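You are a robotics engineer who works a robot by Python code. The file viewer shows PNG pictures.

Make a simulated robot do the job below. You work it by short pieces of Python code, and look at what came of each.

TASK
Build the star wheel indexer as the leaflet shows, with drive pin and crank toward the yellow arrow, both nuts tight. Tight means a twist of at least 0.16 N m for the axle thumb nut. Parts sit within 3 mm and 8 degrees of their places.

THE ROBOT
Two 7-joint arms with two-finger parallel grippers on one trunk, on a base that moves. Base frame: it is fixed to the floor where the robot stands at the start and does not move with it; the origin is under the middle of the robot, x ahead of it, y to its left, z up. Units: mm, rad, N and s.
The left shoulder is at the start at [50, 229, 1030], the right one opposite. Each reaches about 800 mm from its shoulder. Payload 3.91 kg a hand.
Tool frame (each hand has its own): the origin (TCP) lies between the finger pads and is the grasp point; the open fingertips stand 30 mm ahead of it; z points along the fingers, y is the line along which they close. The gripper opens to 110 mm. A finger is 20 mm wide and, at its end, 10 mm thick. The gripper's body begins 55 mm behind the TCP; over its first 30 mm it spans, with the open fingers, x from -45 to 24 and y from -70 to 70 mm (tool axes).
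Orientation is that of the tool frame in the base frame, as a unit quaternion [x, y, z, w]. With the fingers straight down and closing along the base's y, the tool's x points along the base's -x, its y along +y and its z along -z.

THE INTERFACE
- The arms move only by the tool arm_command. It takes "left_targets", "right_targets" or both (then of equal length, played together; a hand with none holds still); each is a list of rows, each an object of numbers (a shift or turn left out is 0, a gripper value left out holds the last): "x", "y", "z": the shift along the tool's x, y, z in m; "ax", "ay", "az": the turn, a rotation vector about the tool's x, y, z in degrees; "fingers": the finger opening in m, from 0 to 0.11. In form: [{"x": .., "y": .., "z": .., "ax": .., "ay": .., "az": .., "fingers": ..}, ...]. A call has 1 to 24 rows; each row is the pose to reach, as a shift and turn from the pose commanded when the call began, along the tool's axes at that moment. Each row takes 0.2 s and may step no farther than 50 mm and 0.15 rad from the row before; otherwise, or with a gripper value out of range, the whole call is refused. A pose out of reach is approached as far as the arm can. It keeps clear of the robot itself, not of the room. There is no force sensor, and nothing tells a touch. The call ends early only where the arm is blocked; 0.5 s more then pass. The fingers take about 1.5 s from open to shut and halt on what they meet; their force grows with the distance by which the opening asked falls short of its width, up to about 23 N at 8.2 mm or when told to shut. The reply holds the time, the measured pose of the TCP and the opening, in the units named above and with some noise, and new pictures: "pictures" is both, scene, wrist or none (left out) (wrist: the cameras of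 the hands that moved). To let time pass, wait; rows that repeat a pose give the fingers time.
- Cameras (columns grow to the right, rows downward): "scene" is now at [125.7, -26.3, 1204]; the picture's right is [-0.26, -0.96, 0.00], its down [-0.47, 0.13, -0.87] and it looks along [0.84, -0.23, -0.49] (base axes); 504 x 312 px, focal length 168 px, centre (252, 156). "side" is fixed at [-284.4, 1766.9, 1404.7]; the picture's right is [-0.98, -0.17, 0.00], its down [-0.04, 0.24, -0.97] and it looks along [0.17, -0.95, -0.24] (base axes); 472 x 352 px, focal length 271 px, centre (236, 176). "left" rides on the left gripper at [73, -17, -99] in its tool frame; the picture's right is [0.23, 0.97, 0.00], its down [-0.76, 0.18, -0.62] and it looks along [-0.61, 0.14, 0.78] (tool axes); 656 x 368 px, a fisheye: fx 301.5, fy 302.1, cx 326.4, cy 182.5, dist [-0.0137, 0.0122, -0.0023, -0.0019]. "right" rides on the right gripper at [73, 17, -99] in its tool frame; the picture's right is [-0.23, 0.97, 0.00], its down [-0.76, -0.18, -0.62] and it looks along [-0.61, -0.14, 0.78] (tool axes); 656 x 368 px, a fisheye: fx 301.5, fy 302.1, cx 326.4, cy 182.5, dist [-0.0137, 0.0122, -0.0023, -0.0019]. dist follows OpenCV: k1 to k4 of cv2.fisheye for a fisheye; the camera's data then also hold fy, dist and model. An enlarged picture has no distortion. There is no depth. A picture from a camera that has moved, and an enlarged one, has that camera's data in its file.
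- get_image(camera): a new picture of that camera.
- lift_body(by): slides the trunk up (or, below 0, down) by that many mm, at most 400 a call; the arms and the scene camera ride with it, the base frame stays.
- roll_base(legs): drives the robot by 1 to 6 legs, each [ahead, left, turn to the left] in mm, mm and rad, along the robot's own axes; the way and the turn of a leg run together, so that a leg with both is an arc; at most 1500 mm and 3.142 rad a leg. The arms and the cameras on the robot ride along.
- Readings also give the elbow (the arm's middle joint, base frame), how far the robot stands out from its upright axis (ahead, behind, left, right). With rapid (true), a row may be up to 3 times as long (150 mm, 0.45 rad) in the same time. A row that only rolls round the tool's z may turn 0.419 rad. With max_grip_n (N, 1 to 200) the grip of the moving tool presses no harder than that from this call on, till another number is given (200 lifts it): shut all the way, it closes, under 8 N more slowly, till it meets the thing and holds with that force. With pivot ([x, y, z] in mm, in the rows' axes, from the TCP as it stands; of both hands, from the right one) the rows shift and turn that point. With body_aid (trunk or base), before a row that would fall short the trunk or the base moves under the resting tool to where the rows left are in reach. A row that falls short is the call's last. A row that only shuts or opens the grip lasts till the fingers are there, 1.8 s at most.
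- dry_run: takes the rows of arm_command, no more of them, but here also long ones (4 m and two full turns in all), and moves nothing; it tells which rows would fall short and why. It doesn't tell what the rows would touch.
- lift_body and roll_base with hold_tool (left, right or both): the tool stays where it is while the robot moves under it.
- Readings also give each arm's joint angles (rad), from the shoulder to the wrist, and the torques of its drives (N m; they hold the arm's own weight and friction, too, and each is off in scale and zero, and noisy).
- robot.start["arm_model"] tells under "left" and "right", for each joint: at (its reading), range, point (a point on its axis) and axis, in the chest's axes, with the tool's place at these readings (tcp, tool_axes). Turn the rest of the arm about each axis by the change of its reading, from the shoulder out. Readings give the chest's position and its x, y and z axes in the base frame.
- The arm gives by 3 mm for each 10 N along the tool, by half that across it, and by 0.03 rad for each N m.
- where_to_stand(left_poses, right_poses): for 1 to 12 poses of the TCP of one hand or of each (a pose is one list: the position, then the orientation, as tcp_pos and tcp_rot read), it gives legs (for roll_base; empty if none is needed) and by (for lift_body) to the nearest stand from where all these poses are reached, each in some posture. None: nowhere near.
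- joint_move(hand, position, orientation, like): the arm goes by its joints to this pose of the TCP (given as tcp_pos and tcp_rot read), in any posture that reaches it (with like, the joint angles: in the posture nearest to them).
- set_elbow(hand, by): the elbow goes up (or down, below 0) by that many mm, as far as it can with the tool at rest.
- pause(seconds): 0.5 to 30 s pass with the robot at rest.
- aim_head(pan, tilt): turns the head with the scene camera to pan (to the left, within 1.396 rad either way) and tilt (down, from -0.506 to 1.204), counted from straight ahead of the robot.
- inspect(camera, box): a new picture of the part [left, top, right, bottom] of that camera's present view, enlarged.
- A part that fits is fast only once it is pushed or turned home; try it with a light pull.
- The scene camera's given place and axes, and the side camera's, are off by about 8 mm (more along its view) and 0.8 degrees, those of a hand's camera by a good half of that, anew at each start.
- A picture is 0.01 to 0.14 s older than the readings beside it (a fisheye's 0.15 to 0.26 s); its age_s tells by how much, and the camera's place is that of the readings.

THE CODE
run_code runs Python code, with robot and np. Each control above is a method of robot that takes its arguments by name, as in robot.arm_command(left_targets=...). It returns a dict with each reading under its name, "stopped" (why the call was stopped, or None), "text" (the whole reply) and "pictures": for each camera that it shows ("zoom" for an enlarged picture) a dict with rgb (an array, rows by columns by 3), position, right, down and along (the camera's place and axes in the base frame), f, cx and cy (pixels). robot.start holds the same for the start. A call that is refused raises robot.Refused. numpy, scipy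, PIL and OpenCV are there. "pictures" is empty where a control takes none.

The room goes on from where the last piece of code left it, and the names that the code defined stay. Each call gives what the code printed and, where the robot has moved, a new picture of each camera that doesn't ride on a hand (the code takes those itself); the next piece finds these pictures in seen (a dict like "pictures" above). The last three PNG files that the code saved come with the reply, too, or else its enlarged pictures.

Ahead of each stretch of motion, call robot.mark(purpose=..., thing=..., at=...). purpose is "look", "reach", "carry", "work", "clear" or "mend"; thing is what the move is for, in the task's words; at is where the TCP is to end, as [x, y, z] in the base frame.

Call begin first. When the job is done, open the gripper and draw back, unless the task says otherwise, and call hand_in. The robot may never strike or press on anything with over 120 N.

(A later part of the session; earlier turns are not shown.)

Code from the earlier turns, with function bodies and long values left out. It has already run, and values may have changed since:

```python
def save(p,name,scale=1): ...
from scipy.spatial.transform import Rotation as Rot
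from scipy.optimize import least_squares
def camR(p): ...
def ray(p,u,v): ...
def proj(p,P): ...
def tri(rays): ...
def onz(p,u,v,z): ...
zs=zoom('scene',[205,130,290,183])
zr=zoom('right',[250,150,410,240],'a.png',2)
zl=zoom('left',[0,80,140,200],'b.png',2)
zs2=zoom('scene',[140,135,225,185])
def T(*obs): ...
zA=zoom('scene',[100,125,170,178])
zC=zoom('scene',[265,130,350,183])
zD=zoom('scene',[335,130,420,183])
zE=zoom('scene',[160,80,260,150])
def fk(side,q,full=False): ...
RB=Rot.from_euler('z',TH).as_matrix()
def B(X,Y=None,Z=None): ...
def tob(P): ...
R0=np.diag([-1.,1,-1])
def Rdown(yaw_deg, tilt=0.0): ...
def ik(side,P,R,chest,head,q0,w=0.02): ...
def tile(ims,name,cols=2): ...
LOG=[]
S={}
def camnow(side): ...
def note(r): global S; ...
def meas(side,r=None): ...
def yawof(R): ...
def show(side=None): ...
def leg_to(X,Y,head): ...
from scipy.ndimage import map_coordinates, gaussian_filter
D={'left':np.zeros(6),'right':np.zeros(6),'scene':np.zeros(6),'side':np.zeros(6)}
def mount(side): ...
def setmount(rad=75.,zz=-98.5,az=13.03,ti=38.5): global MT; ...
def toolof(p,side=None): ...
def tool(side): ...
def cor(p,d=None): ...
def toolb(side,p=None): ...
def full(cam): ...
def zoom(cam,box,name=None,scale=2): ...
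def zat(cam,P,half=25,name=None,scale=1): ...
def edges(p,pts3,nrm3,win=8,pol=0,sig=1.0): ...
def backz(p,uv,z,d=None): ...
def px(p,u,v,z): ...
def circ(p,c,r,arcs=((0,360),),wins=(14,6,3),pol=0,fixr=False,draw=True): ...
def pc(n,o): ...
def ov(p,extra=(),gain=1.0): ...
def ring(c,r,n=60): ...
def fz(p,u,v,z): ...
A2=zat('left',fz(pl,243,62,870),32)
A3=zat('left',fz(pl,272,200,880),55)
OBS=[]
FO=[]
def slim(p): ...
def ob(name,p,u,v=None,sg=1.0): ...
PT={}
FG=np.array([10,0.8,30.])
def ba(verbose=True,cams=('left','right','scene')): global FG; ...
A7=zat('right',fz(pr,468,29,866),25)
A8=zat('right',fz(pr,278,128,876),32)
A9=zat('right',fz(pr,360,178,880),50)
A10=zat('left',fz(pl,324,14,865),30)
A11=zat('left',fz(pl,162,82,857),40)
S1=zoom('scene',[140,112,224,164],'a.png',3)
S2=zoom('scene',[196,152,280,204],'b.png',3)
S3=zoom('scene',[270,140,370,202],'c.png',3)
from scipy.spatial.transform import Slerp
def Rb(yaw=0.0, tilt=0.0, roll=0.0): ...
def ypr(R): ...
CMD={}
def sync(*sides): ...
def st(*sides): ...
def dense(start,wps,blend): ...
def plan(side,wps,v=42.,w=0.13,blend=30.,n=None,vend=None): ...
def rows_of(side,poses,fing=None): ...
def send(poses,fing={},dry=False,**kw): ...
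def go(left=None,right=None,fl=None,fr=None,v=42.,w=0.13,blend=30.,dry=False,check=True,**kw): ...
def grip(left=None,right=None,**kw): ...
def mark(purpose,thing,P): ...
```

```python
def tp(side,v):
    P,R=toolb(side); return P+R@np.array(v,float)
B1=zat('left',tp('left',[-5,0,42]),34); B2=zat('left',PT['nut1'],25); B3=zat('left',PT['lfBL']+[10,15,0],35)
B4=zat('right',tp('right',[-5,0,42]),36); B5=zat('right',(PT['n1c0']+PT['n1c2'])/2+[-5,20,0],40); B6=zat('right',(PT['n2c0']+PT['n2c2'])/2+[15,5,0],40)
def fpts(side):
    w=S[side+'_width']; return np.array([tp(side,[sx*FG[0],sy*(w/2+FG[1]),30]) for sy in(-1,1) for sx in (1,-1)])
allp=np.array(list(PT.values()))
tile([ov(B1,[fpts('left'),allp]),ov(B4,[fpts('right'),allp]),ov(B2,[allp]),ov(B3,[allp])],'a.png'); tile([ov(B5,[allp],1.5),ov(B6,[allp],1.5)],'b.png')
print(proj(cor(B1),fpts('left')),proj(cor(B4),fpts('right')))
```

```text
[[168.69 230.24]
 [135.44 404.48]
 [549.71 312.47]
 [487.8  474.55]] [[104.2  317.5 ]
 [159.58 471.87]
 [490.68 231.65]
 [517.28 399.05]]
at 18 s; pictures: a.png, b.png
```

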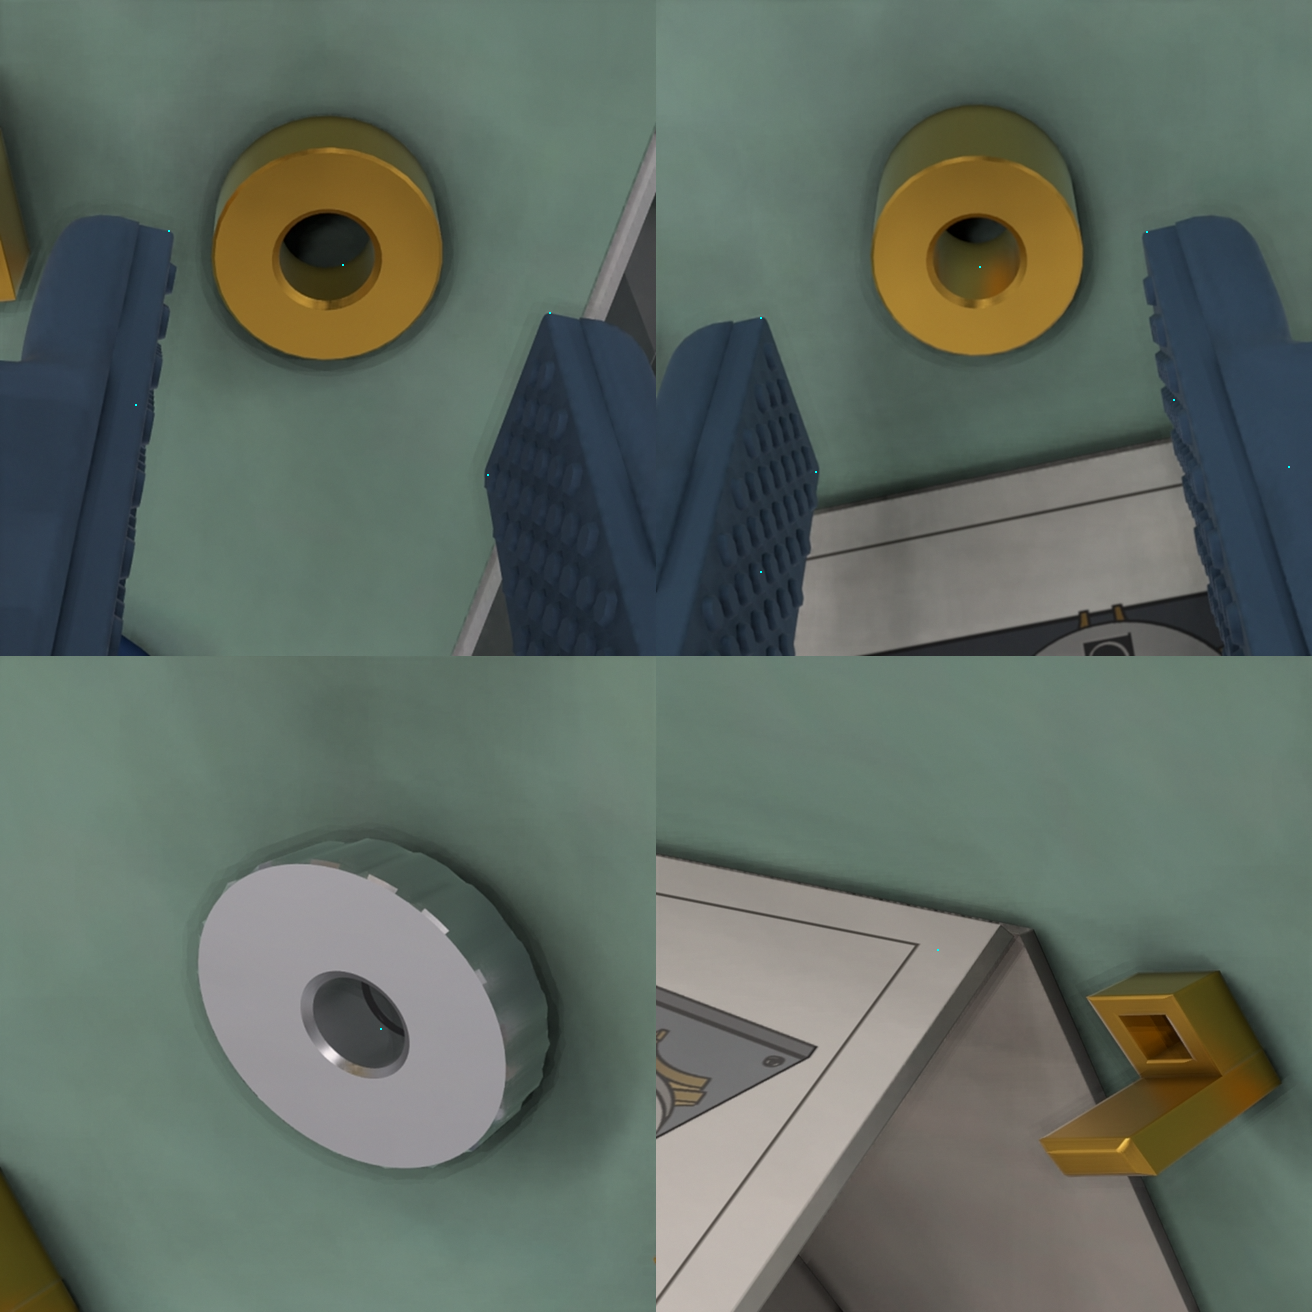

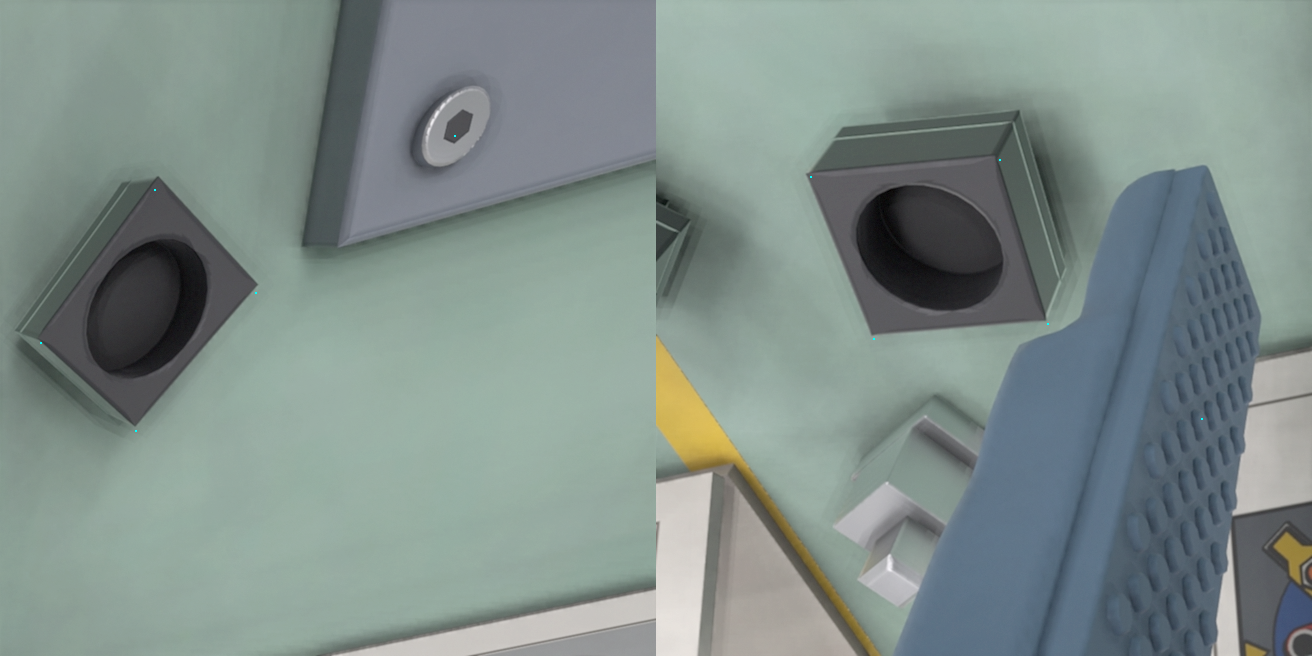

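```python
o=circ(B1,px(B1,327,257,861),12.5,arcs=((-100,100),)); pc('short',o); ob('short',B1,o['uv'])
o=circ(B4,px(B4,321,259,871),12.5,arcs=((-100,100),)); pc('tall',o); ob('tall',B4,o['uv'])
OBS[:]=[o for o in OBS if not(o[0]=='nut1' and o[1]['cam']=='left')]
ob('nut1',A2,351,368.5); ob('nut1',B2,355,368.5)
ob('lfBL',B3,262,288); ob('screwBR',B5,458.5,126.5)
for i,uv in enumerate([(158,177),(258,285),(136,426),(41,342)]): ob('n1c%d'%i,B5,uv,sg=1.5)
for i,uv in enumerate([(151,175),(340,155),(391,320),(216,334)]): ob('n2c%d'%i,B6,uv,sg=1.5)
FO+= [(slim(B1),(1,-1),34.8,np.array([174,232.])),(slim(B1),(1,1),34.8,np.array([549,312.])),(slim(B1),(-1,1),34.8,np.array([485,474.])),
      (slim(B4),(1,-1),37.9,np.array([108,317.])),(slim(B4),(-1,-1),37.9,np.array([163,472.])),(slim(B4),(1,1),37.9,np.array([486,233.]))]
ba()
for s in ('left','right'):
    e=LOG[-1]; P,R=meas(s,e); c,C=e[s+'_cam']; print('  ',c,(c-P)@R)
```

```text
short [846.62 596.25 861.  ] d=25.40 mad=0.02 inl=0.96
tall [821.9   56.26 871.  ] d=25.54 mad=0.03 inl=1.00
left [ -2.19   0.94   4.21   8.38 -14.56  -5.86] +- [0.52 0.22 0.53 1.15 3.15 1.56]
right [-0.71  5.61  3.63  7.48 -4.99  2.29] +- [0.19 0.21 0.49 1.09 0.99 1.42]
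scene [ 9.79 -1.78 -4.81  9.62  8.13 -7.31] +- [1.02 1.87 0.87 3.03 1.24 1.2 ]
finger [ 9.75  0.89 30.  ] rms 0.91 finger res 2.0
  arrow [704.26 182.37 863.78] +- [1.23 0.57 1.24] [0.2, 1.7, 2.4, 0.9]
  ax1 [704.06 330.56 952.64] +- [1.24 0.78 1.17] [0.1, 0.1]
  ax2 [704.37 240.63 969.66] +- [1.19 0.64 1.06] [0.1, 0.1]
  crankh [776.93 567.04 861.59] +- [0.36 0.37 1.3 ] [0.2, 0.8]
  dlock [955.57 521.7  870.58] +- [1.03 0.5  1.27] [0.2, 0.2, 0.7]
  dpin [995.62 525.64 860.87] +- [1.29 0.57 1.41] [0.3, 0.6, 1.1]
  dtop [962.82 555.13 920.98] +- [1.56 0.41 1.47] [0.2, 1.4]
  hub [695.32  15.08 885.79] +- [1.32 0.61 1.14] [0.4, 1.7, 3.3, 1.5]
  lfB4 [865.74  91.1  862.31] +- [1.13 0.27 1.8 ] [0.0, 0.0]
  lfBL [863.91 413.84 864.62] +- [0.52 0.68 0.85] [5.3, 0.7, 1.4, 1.3]
  lfBR [865.12  12.67 863.57] +- [0.95 0.41 1.49] [0.1, 0.2, 0.4]
  n1c0 [763.56 133.   872.72] +- [0.44 0.51 1.37] [1.7, 1.9, 1.3]
  n1c1 [780.78 149.33 873.23] +- [0.41 0.45 1.02] [1.0, 0.8, 0.9]
  n1c2 [797.08 132.23 873.14] +- [0.48 0.4  1.15] [0.7, 0.5, 0.6]
  n1c3 [780.27 116.2  872.6 ] +- [0.45 0.38 1.36] [0.5, 0.9, 0.9]
  n2c0 [811.32 -18.32 874.32] +- [0.55 0.59 1.22] [0.2, 0.2, 0.2]
  n2c1 [814.21   5.53 874.83] +- [0.65 0.53 1.45] [0.5, 0.1, 0.5]
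  n2c2 [838.24   1.73 873.75] +- [0.93 0.62 1.67] [0.2, 1.1, 0.3]
  n2c3 [834.78 -21.72 874.18] +- [0.76 0.68 1.38] [0.5, 0.6, 0.8]
  nut1 [831.41 506.79 869.34] +- [0.42 0.44 0.93] [0.8, 0.8, 3.4, 1.2]
  red [709.4  131.32 875.47] +- [1.48 0.58 1.5 ] [0.7, 2.9, 1.7, 1.4]
  screwBL [766.04 412.33 866.  ] +- [1.48 1.   1.59] [0.5, 0.4]
  screwBR [768.44 179.27 865.47] +- [0.36 0.41 0.69] [1.5, 1.9, 0.9, 1.2]
  short [846.02 596.67 862.04] +- [0.59 0.54 1.31] [1.6, 0.3, 0.4, 4.2]
  tall [822.24  56.19 870.68] +- [0.6  0.19 1.22] [1.0, 0.3, 0.2, 1.0]
   [ 901.9  347.3 1012.3] [ 74.81 -17.89 -98.19]
   [ 740.  -134.5 1024. ] [ 73.55  16.01 -99.01]
at 18 s; pictures: none, as the robot has not moved
```

```python
from scipy.sparse import lil_matrix
ADJ={}; ADJ0={}
def key(p): return (p['cam'],)+tuple(np.round(p['position'],1))
def adj0(p):
    k=key(p)
    if k not in ADJ0:
        a=np.zeros(6)
        if p['cam'] in('left','right'):
            s=p['cam']; ds=[np.linalg.norm(e[s+'_cam'][0]-p['position']) for e in LOG]; i=len(ds)-1-int(np.argmin(ds[::-1]))
            if ds[i]<0.6:
                P,R=meas(s,LOG[i]); Pc,Rc=toolof(p); a[3:]=0.35*RB.T@Rot.from_matrix(R@Rc.T).as_rotvec()*1000
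                a[:3]=0.5*tob(P+Rc@MT[s][0]-p['position'])
        ADJ0[k]=a
    return ADJ0[k]
def adjpose(p):
    a=ADJ.get(key(p)); a=adj0(p) if a is None else a
    return tob(p['position'])+a[:3],Rot.from_rotvec(a[3:]/1000).as_matrix()@RB.T@camR(p)
def cor(p,d=None):
    d=D[p['cam']] if d is None else d; pos,C=adjpose(p); q=dict(p)
    q['position']=pos+C@d[:3]; q['right'],q['down'],q['along']=(C@Rot.from_rotvec(d[3:]/1000).as_matrix()).T; return q
def toolb(side,p=None):
    p=p or full(side); pos,C=adjpose(p); t,M=MT[side]; R=C@M.T; return pos-R@t,R
FIXZ={}
def ba(verbose=True,cams=('left','right','scene')):
    global FG
    names=sorted({o[0] for o in OBS}); use=[]
    for n in names:
        os_=[o for o in OBS if o[0]==n]; cs=np.array([o[1]['position'] for o in os_])
        if len(os_)>1 and np.ptp(cs,axis=0).max()>10:
            use.append(n)
            if n not in PT: PT[n]=tri([ray(cor(o[1]),*o[2]) for o in os_])[0]
    O=[o for o in OBS if o[0] in use]; keys=sorted({key(o[1]) for o in O}); 
    for o in O: adj0(o[1])
    nc=len(cams)*6; nk=6*len(keys)
    iP=np.array([use.index(o[0]) for o in O]); iC=np.array([cams.index(o[1]['cam']) for o in O]); iK=np.array([keys.index(key(o[1])) for o in O])
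    pos=np.array([tob(o[1]['position']) for o in O]); C=np.array([RB.T@camR(o[1]) for o in O]); ff=np.array([o[1]['f'] for o in O]); cc=np.array([[o[1]['cx'],o[1]['cy']] for o in O]); uv=np.array([o[2] for o in O]); sg=np.array([o[3] for o in O])
    a0=np.array([ADJ0[k] for k in keys]); asg=np.array([[.6]*3+[1.5]*3 if k[0]=='scene' else [.4]*3+[1.]*3 for k in keys])
    fC=np.array([cams.index(z[0]['cam']) for z in FO]); fs=np.array([z[1] for z in FO],float); fw=np.array([z[2] for z in FO]); fuv=np.array([z[3] for z in FO]); ft=np.array([MT[z[0]['cam']][0] for z in FO]); fM=np.array([MT[z[0]['cam']][1] for z in FO]); fff=np.array([z[0]['f'] for z in FO]); fcc=np.array([[z[0]['cx'],z[0]['cy']] for z in FO])
    dsg=np.array([[8]*3+[14]*3 if c=='scene' else [4]*3+[8]*3 for c in cams])
    def f(x):
        d=x[:nc].reshape(-1,6); fg=x[nc:nc+3]; a=x[nc+3:nc+3+nk].reshape(-1,6); P=x[nc+3+nk:].reshape(-1,3)
        Rd=Rot.from_rotvec(d[:,3:]/1000).as_matrix(); Ra=Rot.from_rotvec(a[:,3:]/1000).as_matrix()
        v=np.einsum('ni,nij->nj',P[iP]-pos-a[iK,:3],Ra[iK]@C); v=np.einsum('ni,nij->nj',v-d[iC,:3],Rd[iC])
        r1=(cc+ff[:,None]*v[:,:2]/v[:,2:]-uv)/np.hypot(sg,ff*0.08/v[:,2])[:,None]
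        Q=np.c_[fs[:,0]*fg[0],fs[:,1]*(fw/2+fg[1]),np.full(len(fw),fg[2])]; v=np.einsum('ni,nij->nj',Q-ft,fM); v=np.einsum('ni,nij->nj',v-d[fC,:3],Rd[fC])
        r2=(fcc+fff[:,None]*v[:,:2]/v[:,2:]-fuv)/2.
        return np.r_[r1.ravel(),r2.ravel(),(d/dsg).ravel(),(fg-[10,0.8,30])/[0.4,0.6,0.1],((a-a0)/asg).ravel()]
    x0=np.r_[np.concatenate([D[c] for c in cams]),FG,np.ravel([ADJ.get(k,ADJ0[k]) for k in keys]),np.ravel([PT[n] for n in use])]
    s=least_squares(f,x0,loss='soft_l1',f_scale=2.,max_nfev=40); x=s.x; sd=np.sqrt(np.diag(np.linalg.inv(s.jac.T@s.jac)))
    for i,c in enumerate(cams):
        D[c]=x[6*i:6*i+6].copy()
        if verbose: print(c,D[c],'+-',sd[6*i:6*i+6])
    FG=x[nc:nc+3].copy(); r=f(x); a=x[nc+3:nc+3+nk].reshape(-1,6)
    for k,v in zip(keys,a): ADJ[k]=v.copy()
    print('finger',FG,'rms',np.sqrt(np.mean(r[:2*len(O)]**2)).round(2),'finger res',np.abs(r[2*len(O):2*len(O)+2*len(FO)]).max().round(1),'adj rms',np.sqrt((((a-a0)/asg)**2).mean(0)))
    for i,n in enumerate(use):
        j0=nc+3+nk+3*i; PT[n]=x[j0:j0+3].copy()
        rs=[round(float(np.hypot(*r[2*j:2*j+2])),1) for j,o in enumerate(O) if o[0]==n]
        if verbose is True or (verbose and n in verbose) or max(rs)>3: print(' ',n,PT[n],'+-',sd[j0:j0+3],rs)
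ba()
print({k:(v-ADJ0[k]).round(1) for k,v in ADJ.items()}); st()
```

```text
left [-3.36 -0.    3.86  1.86 -7.53 -3.7 ] +- [0.31 0.43 0.44 2.85 1.85 1.28]
right [-0.92  5.36  3.42  5.56 -3.73  3.22] +- [0.36 0.31 0.44 1.97 2.12 1.49]
scene [ 9.11 -3.21 -3.18  7.27  8.36 -6.71] +- [1.77 2.84 1.05 4.38 2.42 1.93]
finger [ 9.79  0.96 30.  ] rms 0.34 finger res 1.2 adj rms [0.31 0.73 0.44 0.5  0.22 0.32]
  arrow [706.1  183.06 863.03] +- [1.   0.71 1.26] [0.4, 0.4, 0.7, 0.4]
  ax1 [705.55 331.05 951.73] +- [1.11 0.84 1.3 ] [0.3, 0.4]
  ax2 [705.84 241.1  968.74] +- [1.08 0.79 1.18] [0.0, 0.0]
  crankh [777.8  567.11 860.87] +- [0.47 0.46 1.41] [0.1, 0.5]
  dlock [957.22 521.78 869.62] +- [0.99 0.48 1.12] [0.1, 0.3, 0.2]
  dpin [997.72 525.81 859.8 ] +- [1.2  0.51 1.22] [0.1, 0.3, 0.3]
  dtop [963.94 554.95 920.82] +- [1.46 0.46 1.34] [0.1, 0.4]
  hub [697.76  15.31 884.38] +- [0.98 0.78 1.2 ] [0.1, 0.2, 0.2, 0.1]
  lfB4 [866.23  91.91 861.87] +- [1.17 0.47 1.75] [0.0, 0.2]
  lfBL [865.31 414.27 862.49] +- [0.56 0.55 0.81] [0.7, 0.4, 0.8, 0.4]
  lfBR [866.11  13.07 862.3 ] +- [1.05 0.6  1.59] [0.1, 0.3, 0.4]
  n1c0 [763.95 133.96 871.86] +- [0.48 0.52 1.06] [0.8, 1.4, 0.9]
  n1c1 [781.17 150.3  872.54] +- [0.5  0.55 0.98] [0.2, 0.2, 0.2]
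  n1c2 [797.5  133.12 872.53] +- [0.57 0.53 1.13] [0.2, 0.3, 0.2]
  n1c3 [780.61 117.01 872.02] +- [0.54 0.49 1.24] [1.1, 0.9, 1.6]
  n2c0 [811.78 -17.93 873.62] +- [0.72 0.77 1.49] [0.5, 0.5, 0.6]
  n2c1 [814.71   5.97 874.09] +- [0.79 0.68 1.66] [0.1, 0.7, 0.2]
  n2c2 [838.67   2.26 873.33] +- [1.05 0.76 1.83] [0.1, 0.6, 0.3]
  n2c3 [835.26 -21.3  873.61] +- [0.93 0.85 1.64] [0.3, 0.5, 0.5]
  nut1 [832.64 507.11 867.52] +- [0.49 0.45 0.89] [0.4, 0.2, 0.2, 0.2]
  red [711.56 132.02 874.02] +- [1.   0.71 1.25] [0.8, 0.6, 0.4, 0.4]
  screwBL [767.38 412.78 865.  ] +- [1.32 0.91 1.57] [0.3, 0.3]
  screwBR [768.83 180.45 864.6 ] +- [0.48 0.56 0.8 ] [0.1, 0.7, 0.3, 0.2]
  short [847.33 597.22 860.82] +- [0.67 0.47 1.35] [0.2, 0.4, 0.3, 0.2]
  tall [822.88  56.79 869.77] +- [0.68 0.41 1.29] [0.5, 0.4, 0.3, 0.5]
{('left', np.float64(362.3), np.float64(343.3), np.float64(1277.5)): array([-0.,  0., -0.,  0.,  0.,  0.]), ('left', np.float64(874.7), np.float64(343.3), np.float64(1118.4)): array([ 0. , -0.6,  0.3, -1.1, -0.2, -0.7]), ('left', np.float64(901.9), np.float64(347.3), np.float64(1012.3)): array([-0. ,  0.4, -0.4,  0.6,  0.2,  0.5]), ('right', np.float64(276.1), np.float64(-31.2), np.float64(1340.2)): array([-0. ,  0.1, -0. ,  0.2,  0.1,  0.2]), ('right', np.float64(695.3), np.float64(-124.3), np.float64(1118.0)): array([-0.2, -0.3, -0. , -0.4,  0.4, -0.1]), ('right', np.float64(740.0), np.float64(-134.5), np.float64(1024.0)): array([ 0.3,  0.3,  0.1,  0.3, -0.3,  0. ]), ('scene', np.float64(125.7), np.float64(-26.3), np.float64(1204.0)): array([-0. ,  0. , -0.1, -0.1,  0. , -0.1]), ('scene', np.float64(521.1), np.float64(155.1), np.float64(1317.0)): array([ 0. , -0.1,  0.1, -0. , -0.1,  0. ])}
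left [846.57 598.03 913.62] [-0.25  0.05 -0.12] cmd-act [ 0.13 -0.03  1.38] w 34.8 q [1.534, 0.951, -1.742, 1.58, 1.548, -1.37, 0.642] tq [10.72, 2.24, 5.89, -0.35, -0.07, -0.12, 0.21]
right [822.17  56.05 925.46] [-0.27  0.09 -0.16] cmd-act [ 0.53  0.35 -0.46] w 37.9 q [1.573, 0.826, -1.756, 1.702, 1.545, -1.391, 0.867] tq [11.57, -0.29, 7.83, 0.4, -0.02, -0.08, -0.08]
at 18 s; pictures: none, as the robot has not moved
```

```python
def zfit(p,c,r,z0,arcs,wins=(10,4),pol=0):
    c=np.array([c[0],c[1],z0],float); a=np.radians(np.concatenate([np.arange(s,e,3.) for s,e in arcs])); N=np.c_[np.cos(a),np.sin(a),0*a]
    for w in wins:
        uv,ok,mx=edges(p,c+r*N,N,w,pol)
        s=least_squares(lambda z: np.linalg.norm(backz(p,uv[ok],z[0])[:,:2]-c[:2],axis=1)-r,[c[2]],loss='cauchy',f_scale=0.1); c[2]=s.x[0]
    p.setdefault('ov',[]).append(c+r*N); return c[2]
for n,p,h in (('short',B1,9),('tall',B4,19)):
    o=circ(p,PT[n],12.5,arcs=((-100,100),)); pc(n,o); print(zfit(p,o['c'],o['r'],PT[n][2]-h,((140,220),)))
mark('reach','short and tall bush',[847.3,597.3,884])
go(left=[([847.3,597.3,885],Rb(0))],right=[([822.9,56.8,891],Rb(0))],v=15); st()
grip(left=0,right=0); st()
C1=zat('left',tp('left',[0,0,22]),24); C2=zat('right',tp('right',[0,0,22]),24); tile([C1,C2],'a.png')
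```

```text
short [847.35 597.21 860.82] d=25.17 mad=0.02 inl=0.96
850.0202107787012
tall [822.81  56.75 869.77] d=25.49 mad=0.03 inl=1.00
851.1577640401163
left [848.05 597.59 885.55] [-0.26  0.1  -0.07] cmd-act [-0.75 -0.29 -0.55] w 34.8 q [1.475, 0.93, -1.749, 1.548, 1.518, -1.312, 0.639] tq [10.72, 1.53, 5.67, -0.48, -0.05, 0.07, 0.2]
right [822.67  56.56 891.22] [-0.29  0.06 -0.16] cmd-act [ 0.23  0.24 -0.22] w 37.9 q [1.504, 0.808, -1.773, 1.67, 1.497, -1.328, 0.866] tq [12.06, 0.5, 7.43, 0.34, -0.06, -0.09, -0.14]
left [848.05 597.59 885.45] [-0.26  0.1  -0.07] cmd-act [-0.75 -0.29 -0.45] w 24.4 q [1.475, 0.93, -1.749, 1.546, 1.518, -1.312, 0.639] tq [11.26, 1.88, 5.6, -0.45, 0.06, -0.06, 0.17]
right [822.81  56.27 891.81] [ 0.23  0.01 -0.13] cmd-act [ 0.09  0.53 -0.81] w 25.1 q [1.504, 0.808, -1.773, 1.67, 1.497, -1.328, 0.857] tq [12.17, 1.01, 7.17, 0.39, -0.03, -0.11, -0.13]
at 20 s; pictures: scene, side, a.png
```

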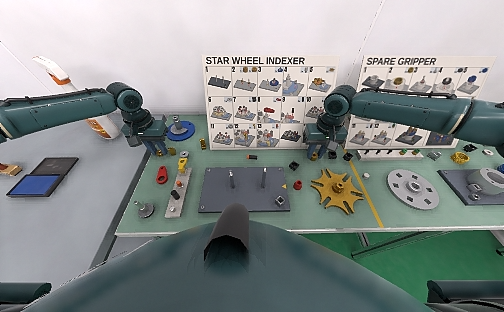

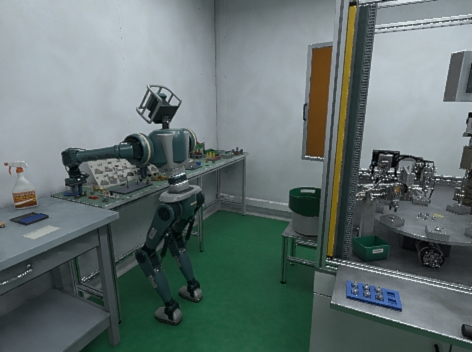

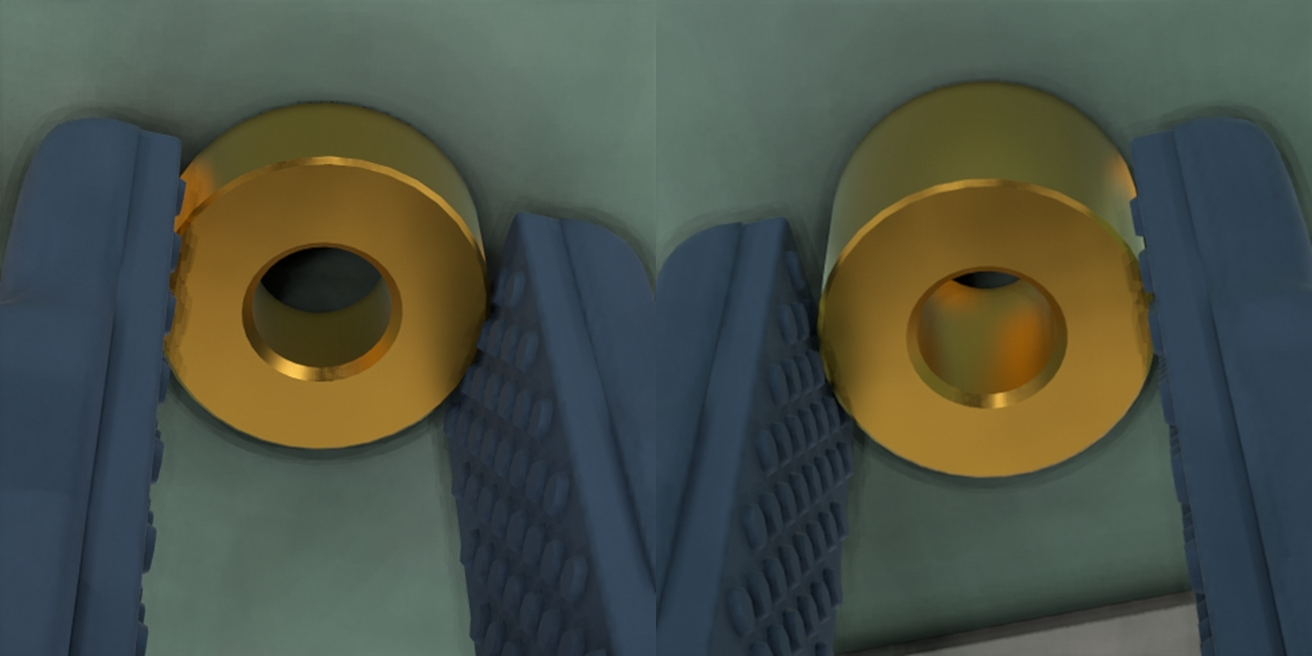

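```python
def inhand(side,p,c):
    P,R=toolb(side,p); return (np.array(c)-P)@R
HB={}
for s,p,z in (('left',C1,860.),('right',C2,870.)):
    P,R=toolb(s); o=circ(p,[P[0],P[1],z-0.3],12.7,arcs=((-55,55),(125,235)),wins=(10,5,3)); pc(s,o); o=circ(p,[P[0],P[1],z-0.3],12.7,arcs=((-60,60),)); pc(s,o); print(inhand(s,p,o['c']))
    o=circ(p,[P[0],P[1],z],6.3,wins=(5,3)); pc(s,o); HB[s]=inhand(s,p,o['c']); print(HB[s])
mark('carry','tall bush',[705.5,331,1005])
go(left=[([845,596,985],Rb(0)),([760,525,1025],Rb(0))],right=[([820,58,1010],Rb(0)),([760,150,1030],Rb(0)),([705.5,325,1030],Rb(0)),([705.5,331,1012],Rb(0))]); st()
E1=zat('right',tp('right',[0,0,42]),30); E2=zat('left',[705,331,965],32); E3=zat('scene',[705,331,965],30); E4=zat('right',PT['ax2'],15)
tile([E1,E2,E3,E4],'a.png')
```

```text
left [848.3  597.64 859.7 ] d=25.47 mad=0.02 inl=0.97
left [848.13 597.61 859.7 ] d=25.76 mad=0.01 inl=1.00
[-0.04  0.05 25.75]
left [848.08 597.61 860.  ] d=12.44 mad=0.01 inl=0.95
[ 0.01  0.05 25.45]
right [822.56  56.45 869.7 ] d=25.63 mad=0.01 inl=1.00
right [822.51  56.46 869.7 ] d=25.72 mad=0.01 inl=1.00
[ 0.3   0.24 22.11]
right [822.63  56.43 870.  ] d=12.23 mad=0.01 inl=0.97
[ 0.18  0.2  21.81]
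left [ 761.04  525.33 1024.59] [-0.26  0.1  -0.1 ] cmd-act [-1.04 -0.33  0.41] w 24.4 q [1.712, 1.005, -1.621, 2.005, 1.669, -1.599, 1.011] tq [10.05, 0.94, 6.07, -0.83, 0.12, -0.1, 0.14]
right [ 704.98  330.55 1011.95] [0.15 0.01 0.15] cmd-act [0.52 0.45 0.05] w 25.0 q [1.702, 0.155, -1.627, 1.801, 1.689, -1.504, 1.621] tq [11.85, 1.38, 7.59, -0.33, -0.07, -0.05, -0.14]
at 23 s; pictures: scene, side, a.png
```

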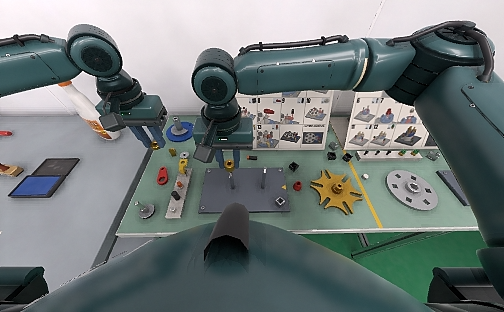

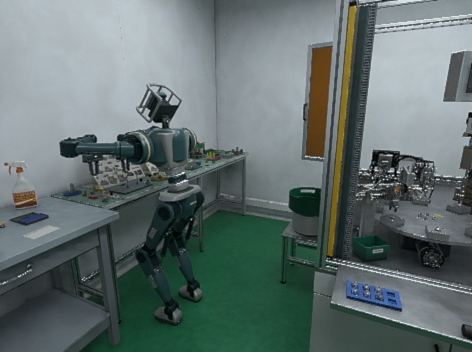

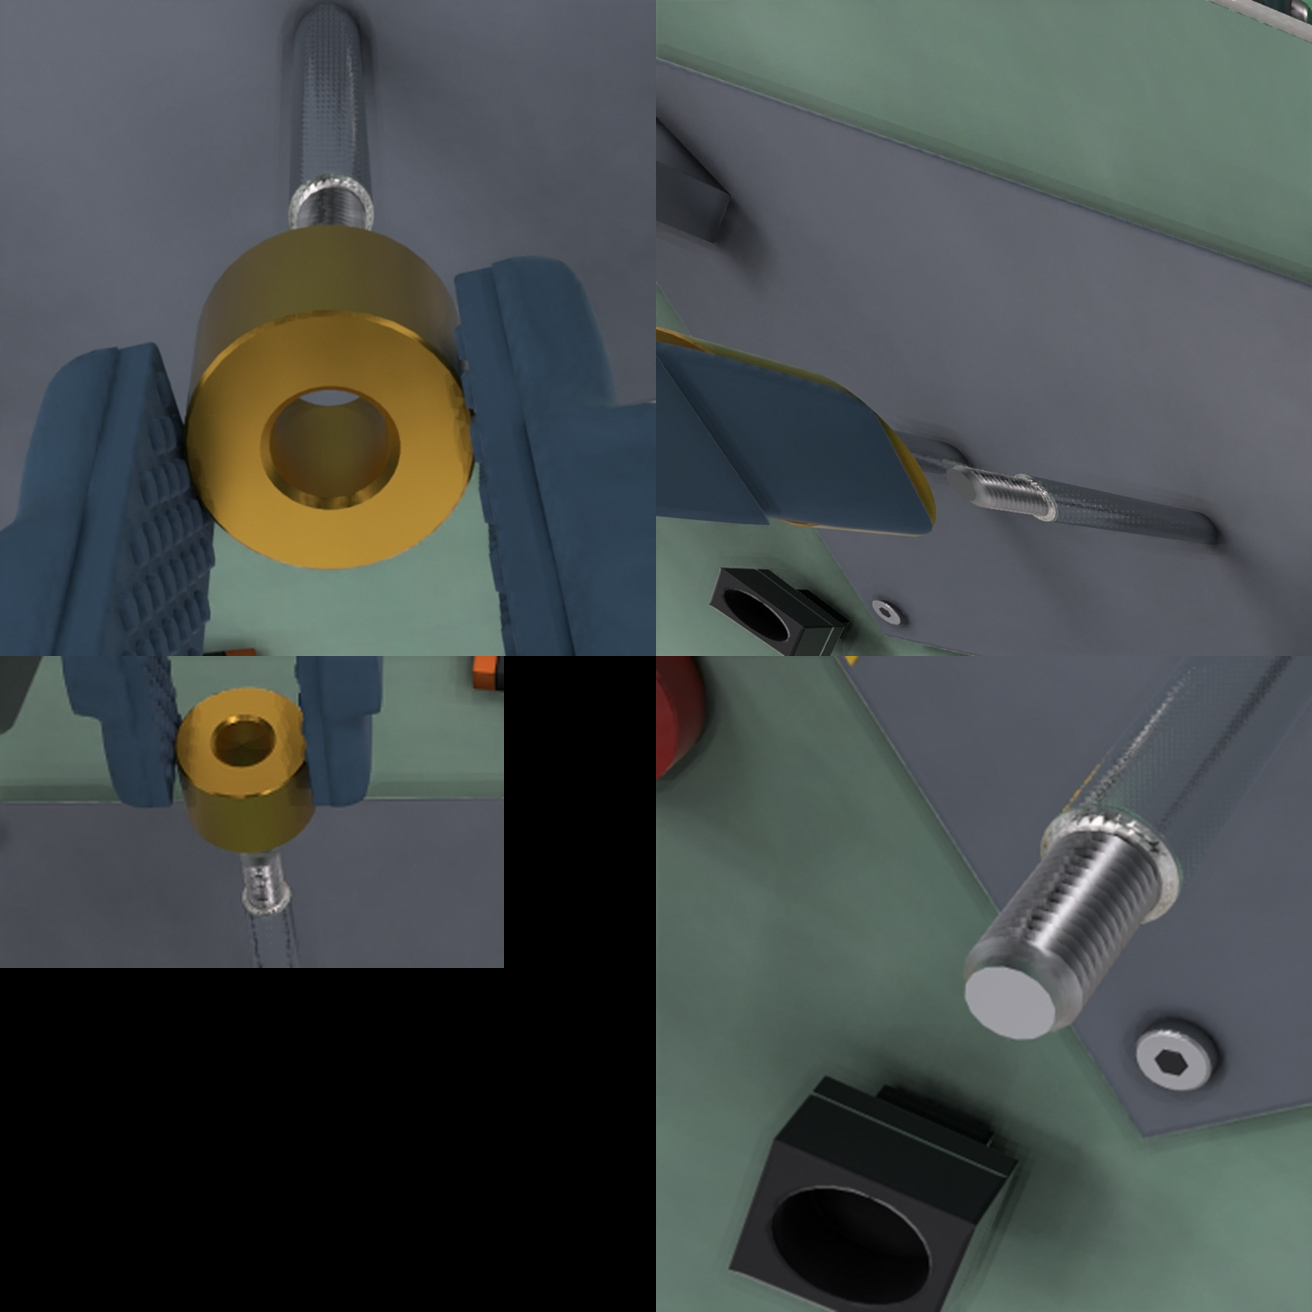

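```python
from scipy import ndimage as ndi
def visible(cam,P):
    p=full(cam); q=cor(p); u,v=proj(q,P)[0]; H,W=p['rgb'].shape[:2]
    if cam=='scene': return 5<u<W-5 and 5<v<H-5
    t=(np.array(P)-q['position']); 
    return 10<u<W-10 and 6<v<H-10 and np.hypot(u-326,v-182)<315 and v<(205+(u-130)*0.14 if cam=='left' else 205+(526-u)*0.14)+4
def screw(cam,n,add=True):
    P=PT[n]
    if not visible(cam,P): return None
    p=zat(cam,P,9 if cam!='scene' else 20); g=gaussian_filter(np.asarray(p['rgb'],float).mean(2),1.); q=cor(p)
    H,W=g.shape; uu,vv=np.meshgrid(np.arange(W)+.5,np.arange(H)+.5); Q=backz(p,np.c_[uu.ravel(),vv.ravel()],P[2])[:,:2].reshape(H,W,2)
    rr=np.linalg.norm(Q-P[:2],axis=2); m=rr<4.5; thr=(np.percentile(g[m],5)+np.percentile(g[m],75))/2
    lab,k=ndi.label(g<thr); best=None
    for i in range(1,k+1):
        mm=lab==i
        if mm.sum()<15: continue
        c=Q[mm].mean(0); ext=np.linalg.norm(Q[mm]-c,axis=1).max()
        if np.linalg.norm(c-P[:2])<3 and 1.4<ext<2.6: best=(c,ext)
    if best is None: print(cam,n,'not found'); return p
    uv=proj(q,np.r_[best[0],P[2]])[0]; p.setdefault('ov',[]).append(ring(np.r_[best[0],P[2]],best[1],12))
    print(cam,n,'off',best[0]-P[:2],round(best[1],2))
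    if add: ob(n,p,uv,sg=1.)
    return p
def screws(cam): return [screw(cam,n) for n in ('screwBR','screwBL','screwFL')]
PT['screwFL']=PT['screwBL']+[-128,0,0]
S4=zoom('scene',[190,190,230,215]); 
u,v=proj(cor(S4),PT['screwFL'])[0]; print(u,v)
ps=screws('right')+screws('left')+screws('scene')
o=circ(E4,px(E4,355,346,968.7),3,wins=(6,3)); pc('ax2',o); ob('ax2',E4,o['uv'])
F1=zat('left',PT['ax1'],10); F2=zat('left',PT['ax2'],10); F3=zat('right',[650,198,885],25); F4=zat('right',PT['arrow'],20)
tile([F1,ov(F2,[allp]),F3,ov(F4,[allp])],'a.png')
```

```text
157.29268544119066 236.39041409330713
right screwBR off [0.57 0.23] 1.93
right screwBL off [ 0.86 -0.4 ] 1.94
left screwBL off [ 0.31 -0.37] 1.95
scene screwBR off [-0.13  0.1 ] 1.88
scene screwBL off [-0.15  0.11] 1.87
scene screwFL not found
ax2 [706.83 241.63 968.7 ] d=5.90 mad=0.01 inl=1.00
Traceback (most recent call last):
  File "code27", line 31, in <module>
    F1=zat('left',PT['ax1'],10); F2=zat('left',PT['ax2'],10); F3=zat('right',[650,198,885],25); F4=zat('right',PT['arrow'],20)
                                    ~~~^^^^^^^^^^^^^^^^^^^^^
  File "code17", line 43, in zat
    return zoom(cam,[round(b) for b in bx],name,scale)
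  File "code17", line 32, in zoom
    p=robot.inspect(camera=cam,box=[float(b) for b in box])['pictures']['zoom']; p['cam']=cam
      ~~~~~~~~~~~~~^^^^^^^^^^^^^^^^^^^^^^^^^^^^^^^^^^^^^^^^
Refused: the box must be [left, top, right, bottom]
at 23 s; pictures: 191_zoom.png, 194_zoom.png, 196_zoom.png
```

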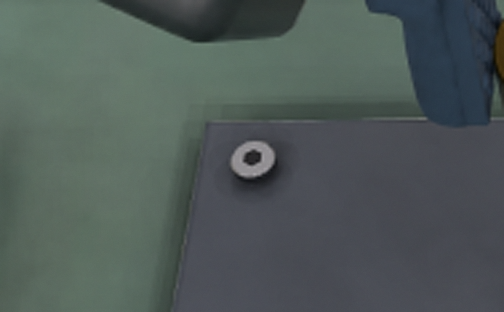

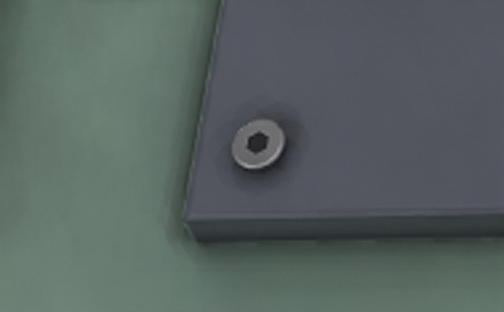

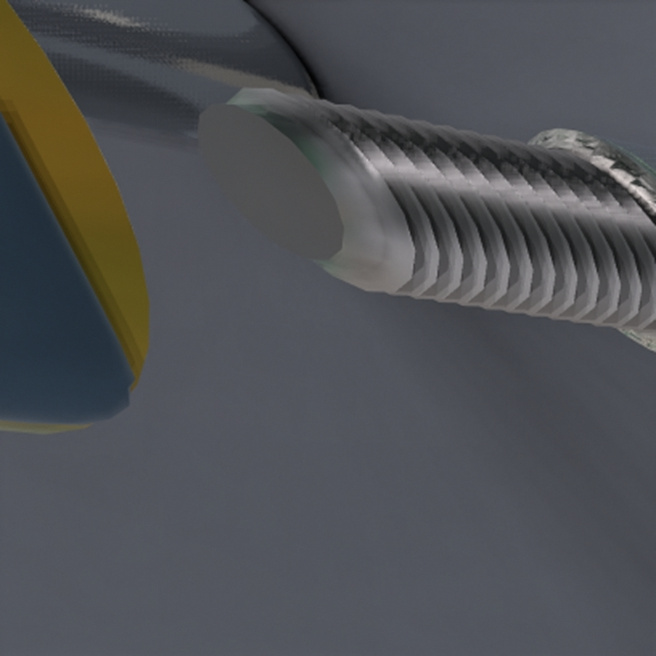

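```python
o=circ(F1,px(F1,271,183,951.7),2.95,wins=(8,4)); pc('ax1 left',o); ob('ax1',F1,o['uv'],sg=2)
ob('screwFL',ps[-1],257.5,143,1); del PT['screwFL']
F3=zat('right',[650,198,885],25); F4=zat('right',PT['arrow'],20); F5=zat('right',[706,331,933],10)
ba(['ax1','ax2','screwBL','screwBR','screwFL']); st()
o=circ(F5,[706,331,933],4.9,arcs=((100,260),),wins=(20,8,3)); pc('shoulder',o)
allp=np.array(list(PT.values()))
tile([ov(F1),ov(F5),F3,ov(F4,[allp])],'a.png')
```

```text
ax1 left [705.63 331.   951.7 ] d=5.96 mad=0.02 inl=0.78
left [-3.43 -0.02  3.86  1.7  -7.08 -3.78] +- [0.29 0.38 0.44 2.51 1.75 1.22]
right [-0.89  5.38  3.37  5.63 -3.89  3.21] +- [0.33 0.28 0.44 1.75 1.94 1.26]
scene [ 9.03 -3.29 -2.43  7.24  8.62 -6.35] +- [1.34 1.53 0.87 2.64 1.99 1.56]
finger [ 9.79  0.97 30.  ] rms 0.33 finger res 1.1 adj rms [0.45 0.68 0.41 0.45 0.22 0.3 ]
  ax1 [705.76 330.97 951.55] +- [0.46 0.57 0.73] [0.2, 0.5, 0.1]
  ax2 [706.67 241.16 968.1 ] +- [0.47 0.55 0.79] [0.5, 0.3, 0.1]
  screwBL [767.8  412.5  864.87] +- [0.57 0.39 0.93] [0.6, 0.1, 0.3, 0.1, 0.4]
  screwBR [768.96 180.55 864.5 ] +- [0.41 0.45 0.59] [0.1, 0.5, 0.4, 0.2, 0.2, 0.3]
  screwFL [643.59 411.94 864.89] +- [0.71 0.69 1.26] [0.1, 0.0]
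left [ 761.06  525.39 1024.58] [-0.26  0.1  -0.1 ] cmd-act [-1.06 -0.39  0.42] w 24.4 q [1.712, 1.005, -1.621, 2.005, 1.669, -1.599, 1.011] tq [10.05, 0.94, 6.07, -0.83, 0.12, -0.1, 0.14]
right [ 704.54  330.6  1012.01] [ 0.15 -0.01  0.15] cmd-act [ 0.96  0.4  -0.01] w 25.0 q [1.702, 0.155, -1.627, 1.801, 1.689, -1.504, 1.621] tq [11.85, 1.38, 7.59, -0.33, -0.07, -0.05, -0.14]
shoulder [707.38 331.54 933.  ] d=9.61 mad=0.05 inl=0.80
at 23 s; pictures: a.png
```

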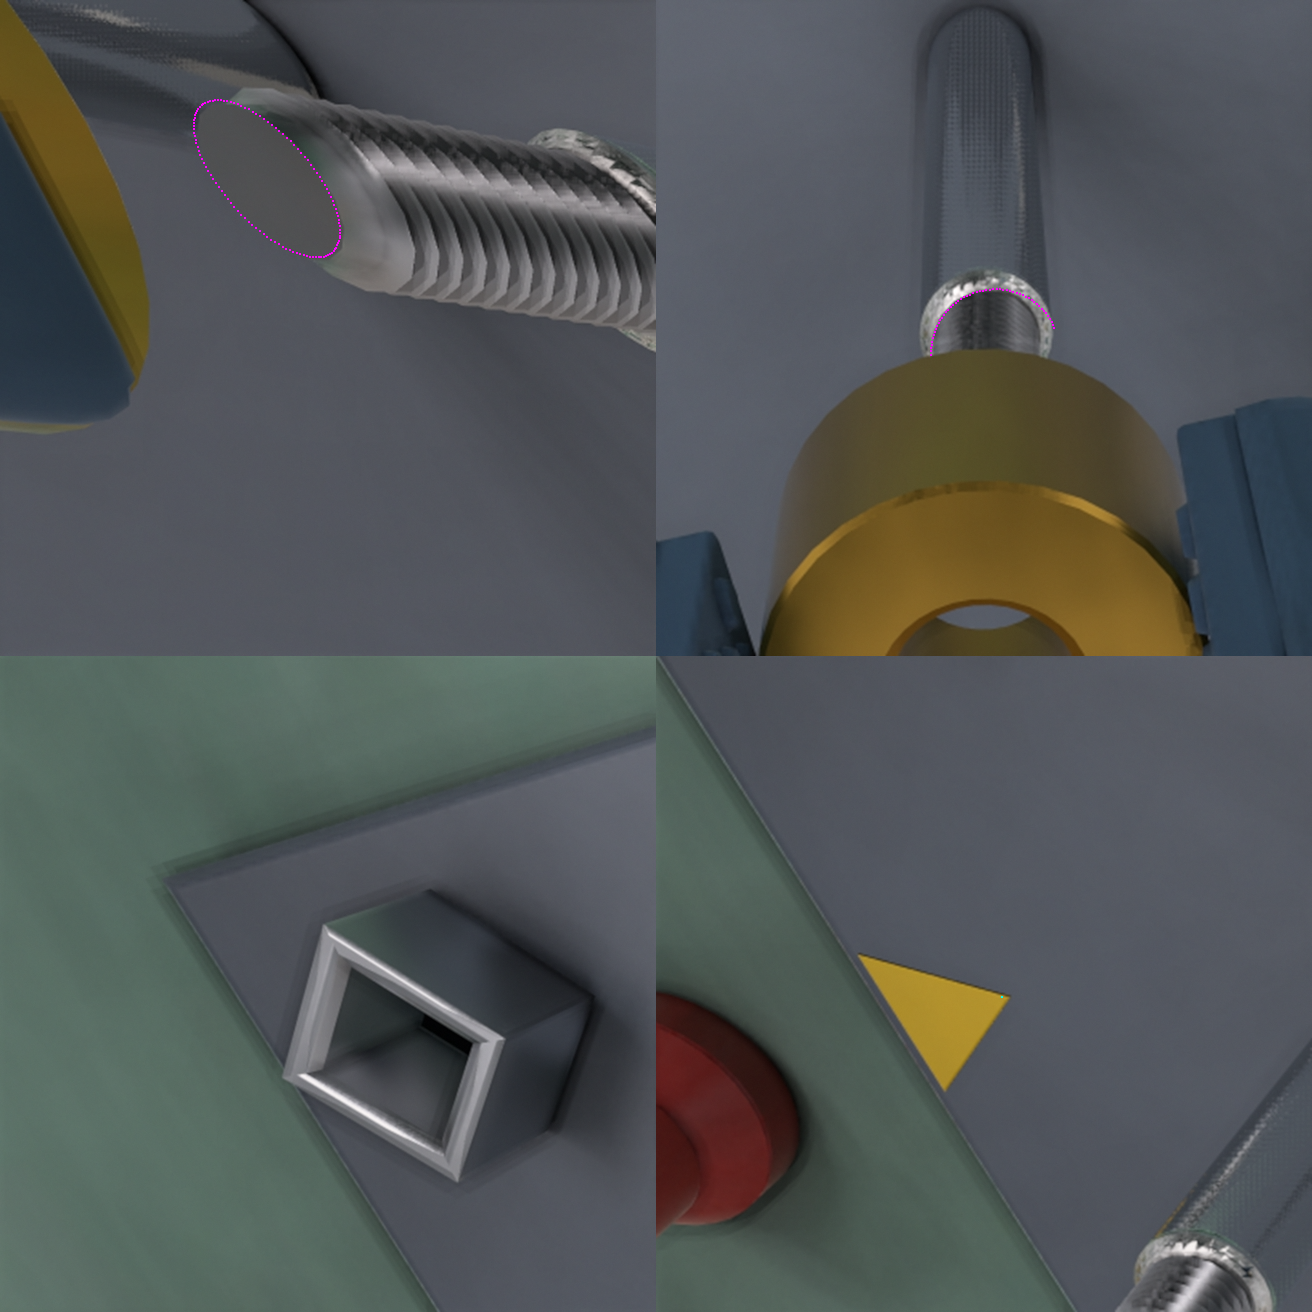

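```python
ob('arrow',F4,355,340.5)
for i,uv in enumerate([(326,269),(503,384),(459,527),(283,421)]): ob('sock%d'%i,F3,uv,sg=2)
print(px(F5,325,8,862.3),px(F5,265,329,934),px(F5,397,329,934))
o=circ(E1,tp('right',HB['right']),6.15,wins=(5,3)); print(inhand('right',E1,o['c']),2*o['r'])
def place_xy(side,target,held):  # commanded xy that brings the held point (tool frame) over target
    P,R=toolb(side); now=P+R@np.array(held); return CMD[side][0][:2]+np.array(target[:2])-now[:2]
xy=place_xy('right',[705.9,331.0],HB['right']); print(xy)
go(right=[([*xy,1000],None),([*xy,980],None)],v=14,blend=5); st('right')
G1=zat('right',tp('right',[0,0,32]),24); G2=zat('scene',[705,331,950],25); screws('right'); tile([G1,G2],'a.png')
```

```text
[701.43 332.49 862.3 ] [704.03 326.66 934.  ] [706.28 336.22 934.  ]
[ 0.16  0.21 21.81] 12.215391669218198
[707.05 331.14]
right [706.73 331.54 981.45] [0.17 0.02 0.18] cmd-act [ 0.32 -0.4  -1.45] w 25.0 q [1.677, 0.15, -1.691, 1.796, 1.651, -1.445, 1.616] tq [11.58, 1.27, 7.58, -0.45, -0.14, -0.08, -0.11]
right screwBR off [0.33 0.18] 1.95
right screwBL off [0.39 1.09] 1.96
at 24 s; pictures: scene, side, a.png
```

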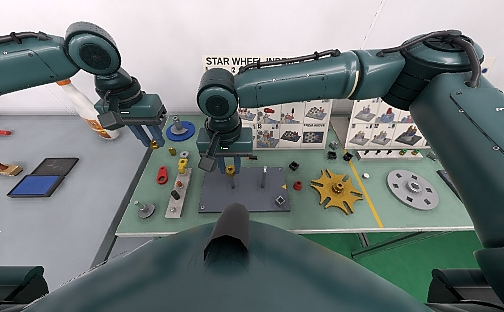

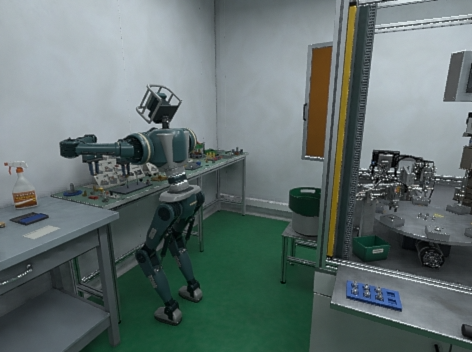

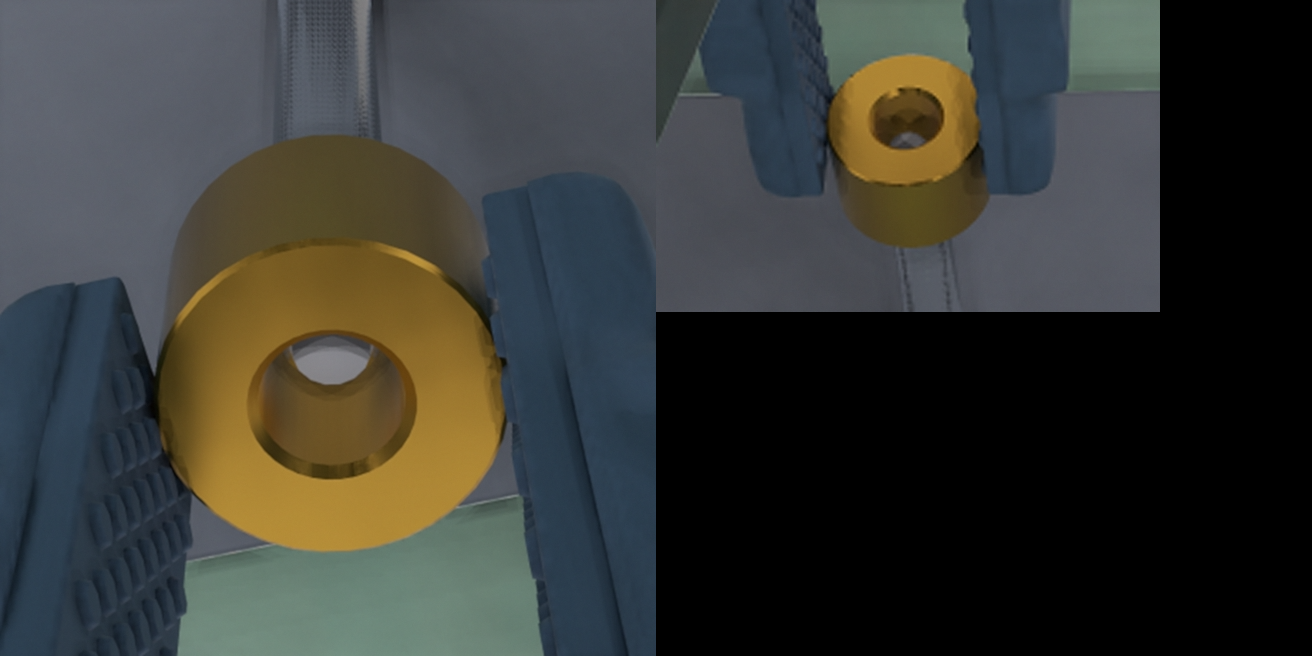

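```python
xy=CMD['right'][0][:2]
go(right=[([*xy,904.0],None)],v=18); st('right')
G1=zat('right',tp('right',[0,0,32]),24); G2=zat('scene',[705,331,880],30); tile([G1,G2],'a.png'); screws('right')
for p,prs,s in ((S3,[((627,611),(620,678)),((793,451),(848,441)),((1153,511),(1213,555)),((1397,823),(1407,885))],3),):
    for a,b in prs:
        m=(px(p,a[0]/s,a[1]/s,858)+px(p,b[0]/s,b[1]/s,858))/2-PT['hub']; print(np.degrees(np.arctan2(m[1],m[0])),np.hypot(*m[:2]))
for u,v in ((1056,640),(1103,667),(1110,712),(1060,739),(1003,706),(1002,655)):
    m=px(S3,u/3,v/3,884.4)-PT['hub']; print('hex',np.degrees(np.arctan2(m[1],m[0])),np.hypot(*m[:2]))
m=PT['dpin']-PT['dtop']; print('driver pin dir',np.degrees(np.arctan2(m[1],m[0])),np.hypot(*m[:2]))
for u,v in ((293,433),(360,429),(401,467),(382,508),(320,514),(272,478)):
    m=px(A3,u,v,920.8)-PT['dtop']; print('dhex',np.degrees(np.arctan2(m[1],m[0])),np.hypot(*m[:2]))
```

```text
right [705.27 331.68 905.06] [ 0.15 -0.02 -0.1 ] cmd-act [ 1.78 -0.54 -1.06] w 25.0 q [1.543, 0.126, -1.801, 1.759, 1.499, -1.347, 1.628] tq [11.51, -0.59, 8.25, -0.05, -0.25, 0.53, -0.17]
right screwBR off [-0.77  0.23] 2.01
right screwBL off [-1.43 -0.16] 1.98
70.38507369909696 75.46372631138712
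11.535541297783931 76.36656563862178
-47.93238978792308 76.8937727964053
-107.83607882921333 76.18183399412705
hex -20.482768564017334 11.102538677689358
hex -68.84612148817988 11.879422064969255
hex -121.98859745746353 10.500538991987307
hex 165.68500722871715 11.607389353699713
hex 109.3615587859433 12.227567804260211
hex 48.166436081391794 10.719129674833525
driver pin dir -40.878884565684366 44.53533410364883
dhex -136.10914163910473 10.307787332799222
dhex 165.4587426119972 10.85194280347782
dhex 110.23669794837454 10.38489397988265
dhex 51.185979789194896 10.107697877081305
dhex -8.985976355728539 9.994898280958163
dhex -71.33142092969628 10.10316229493715
at 26 s; pictures: scene, side, a.png
```

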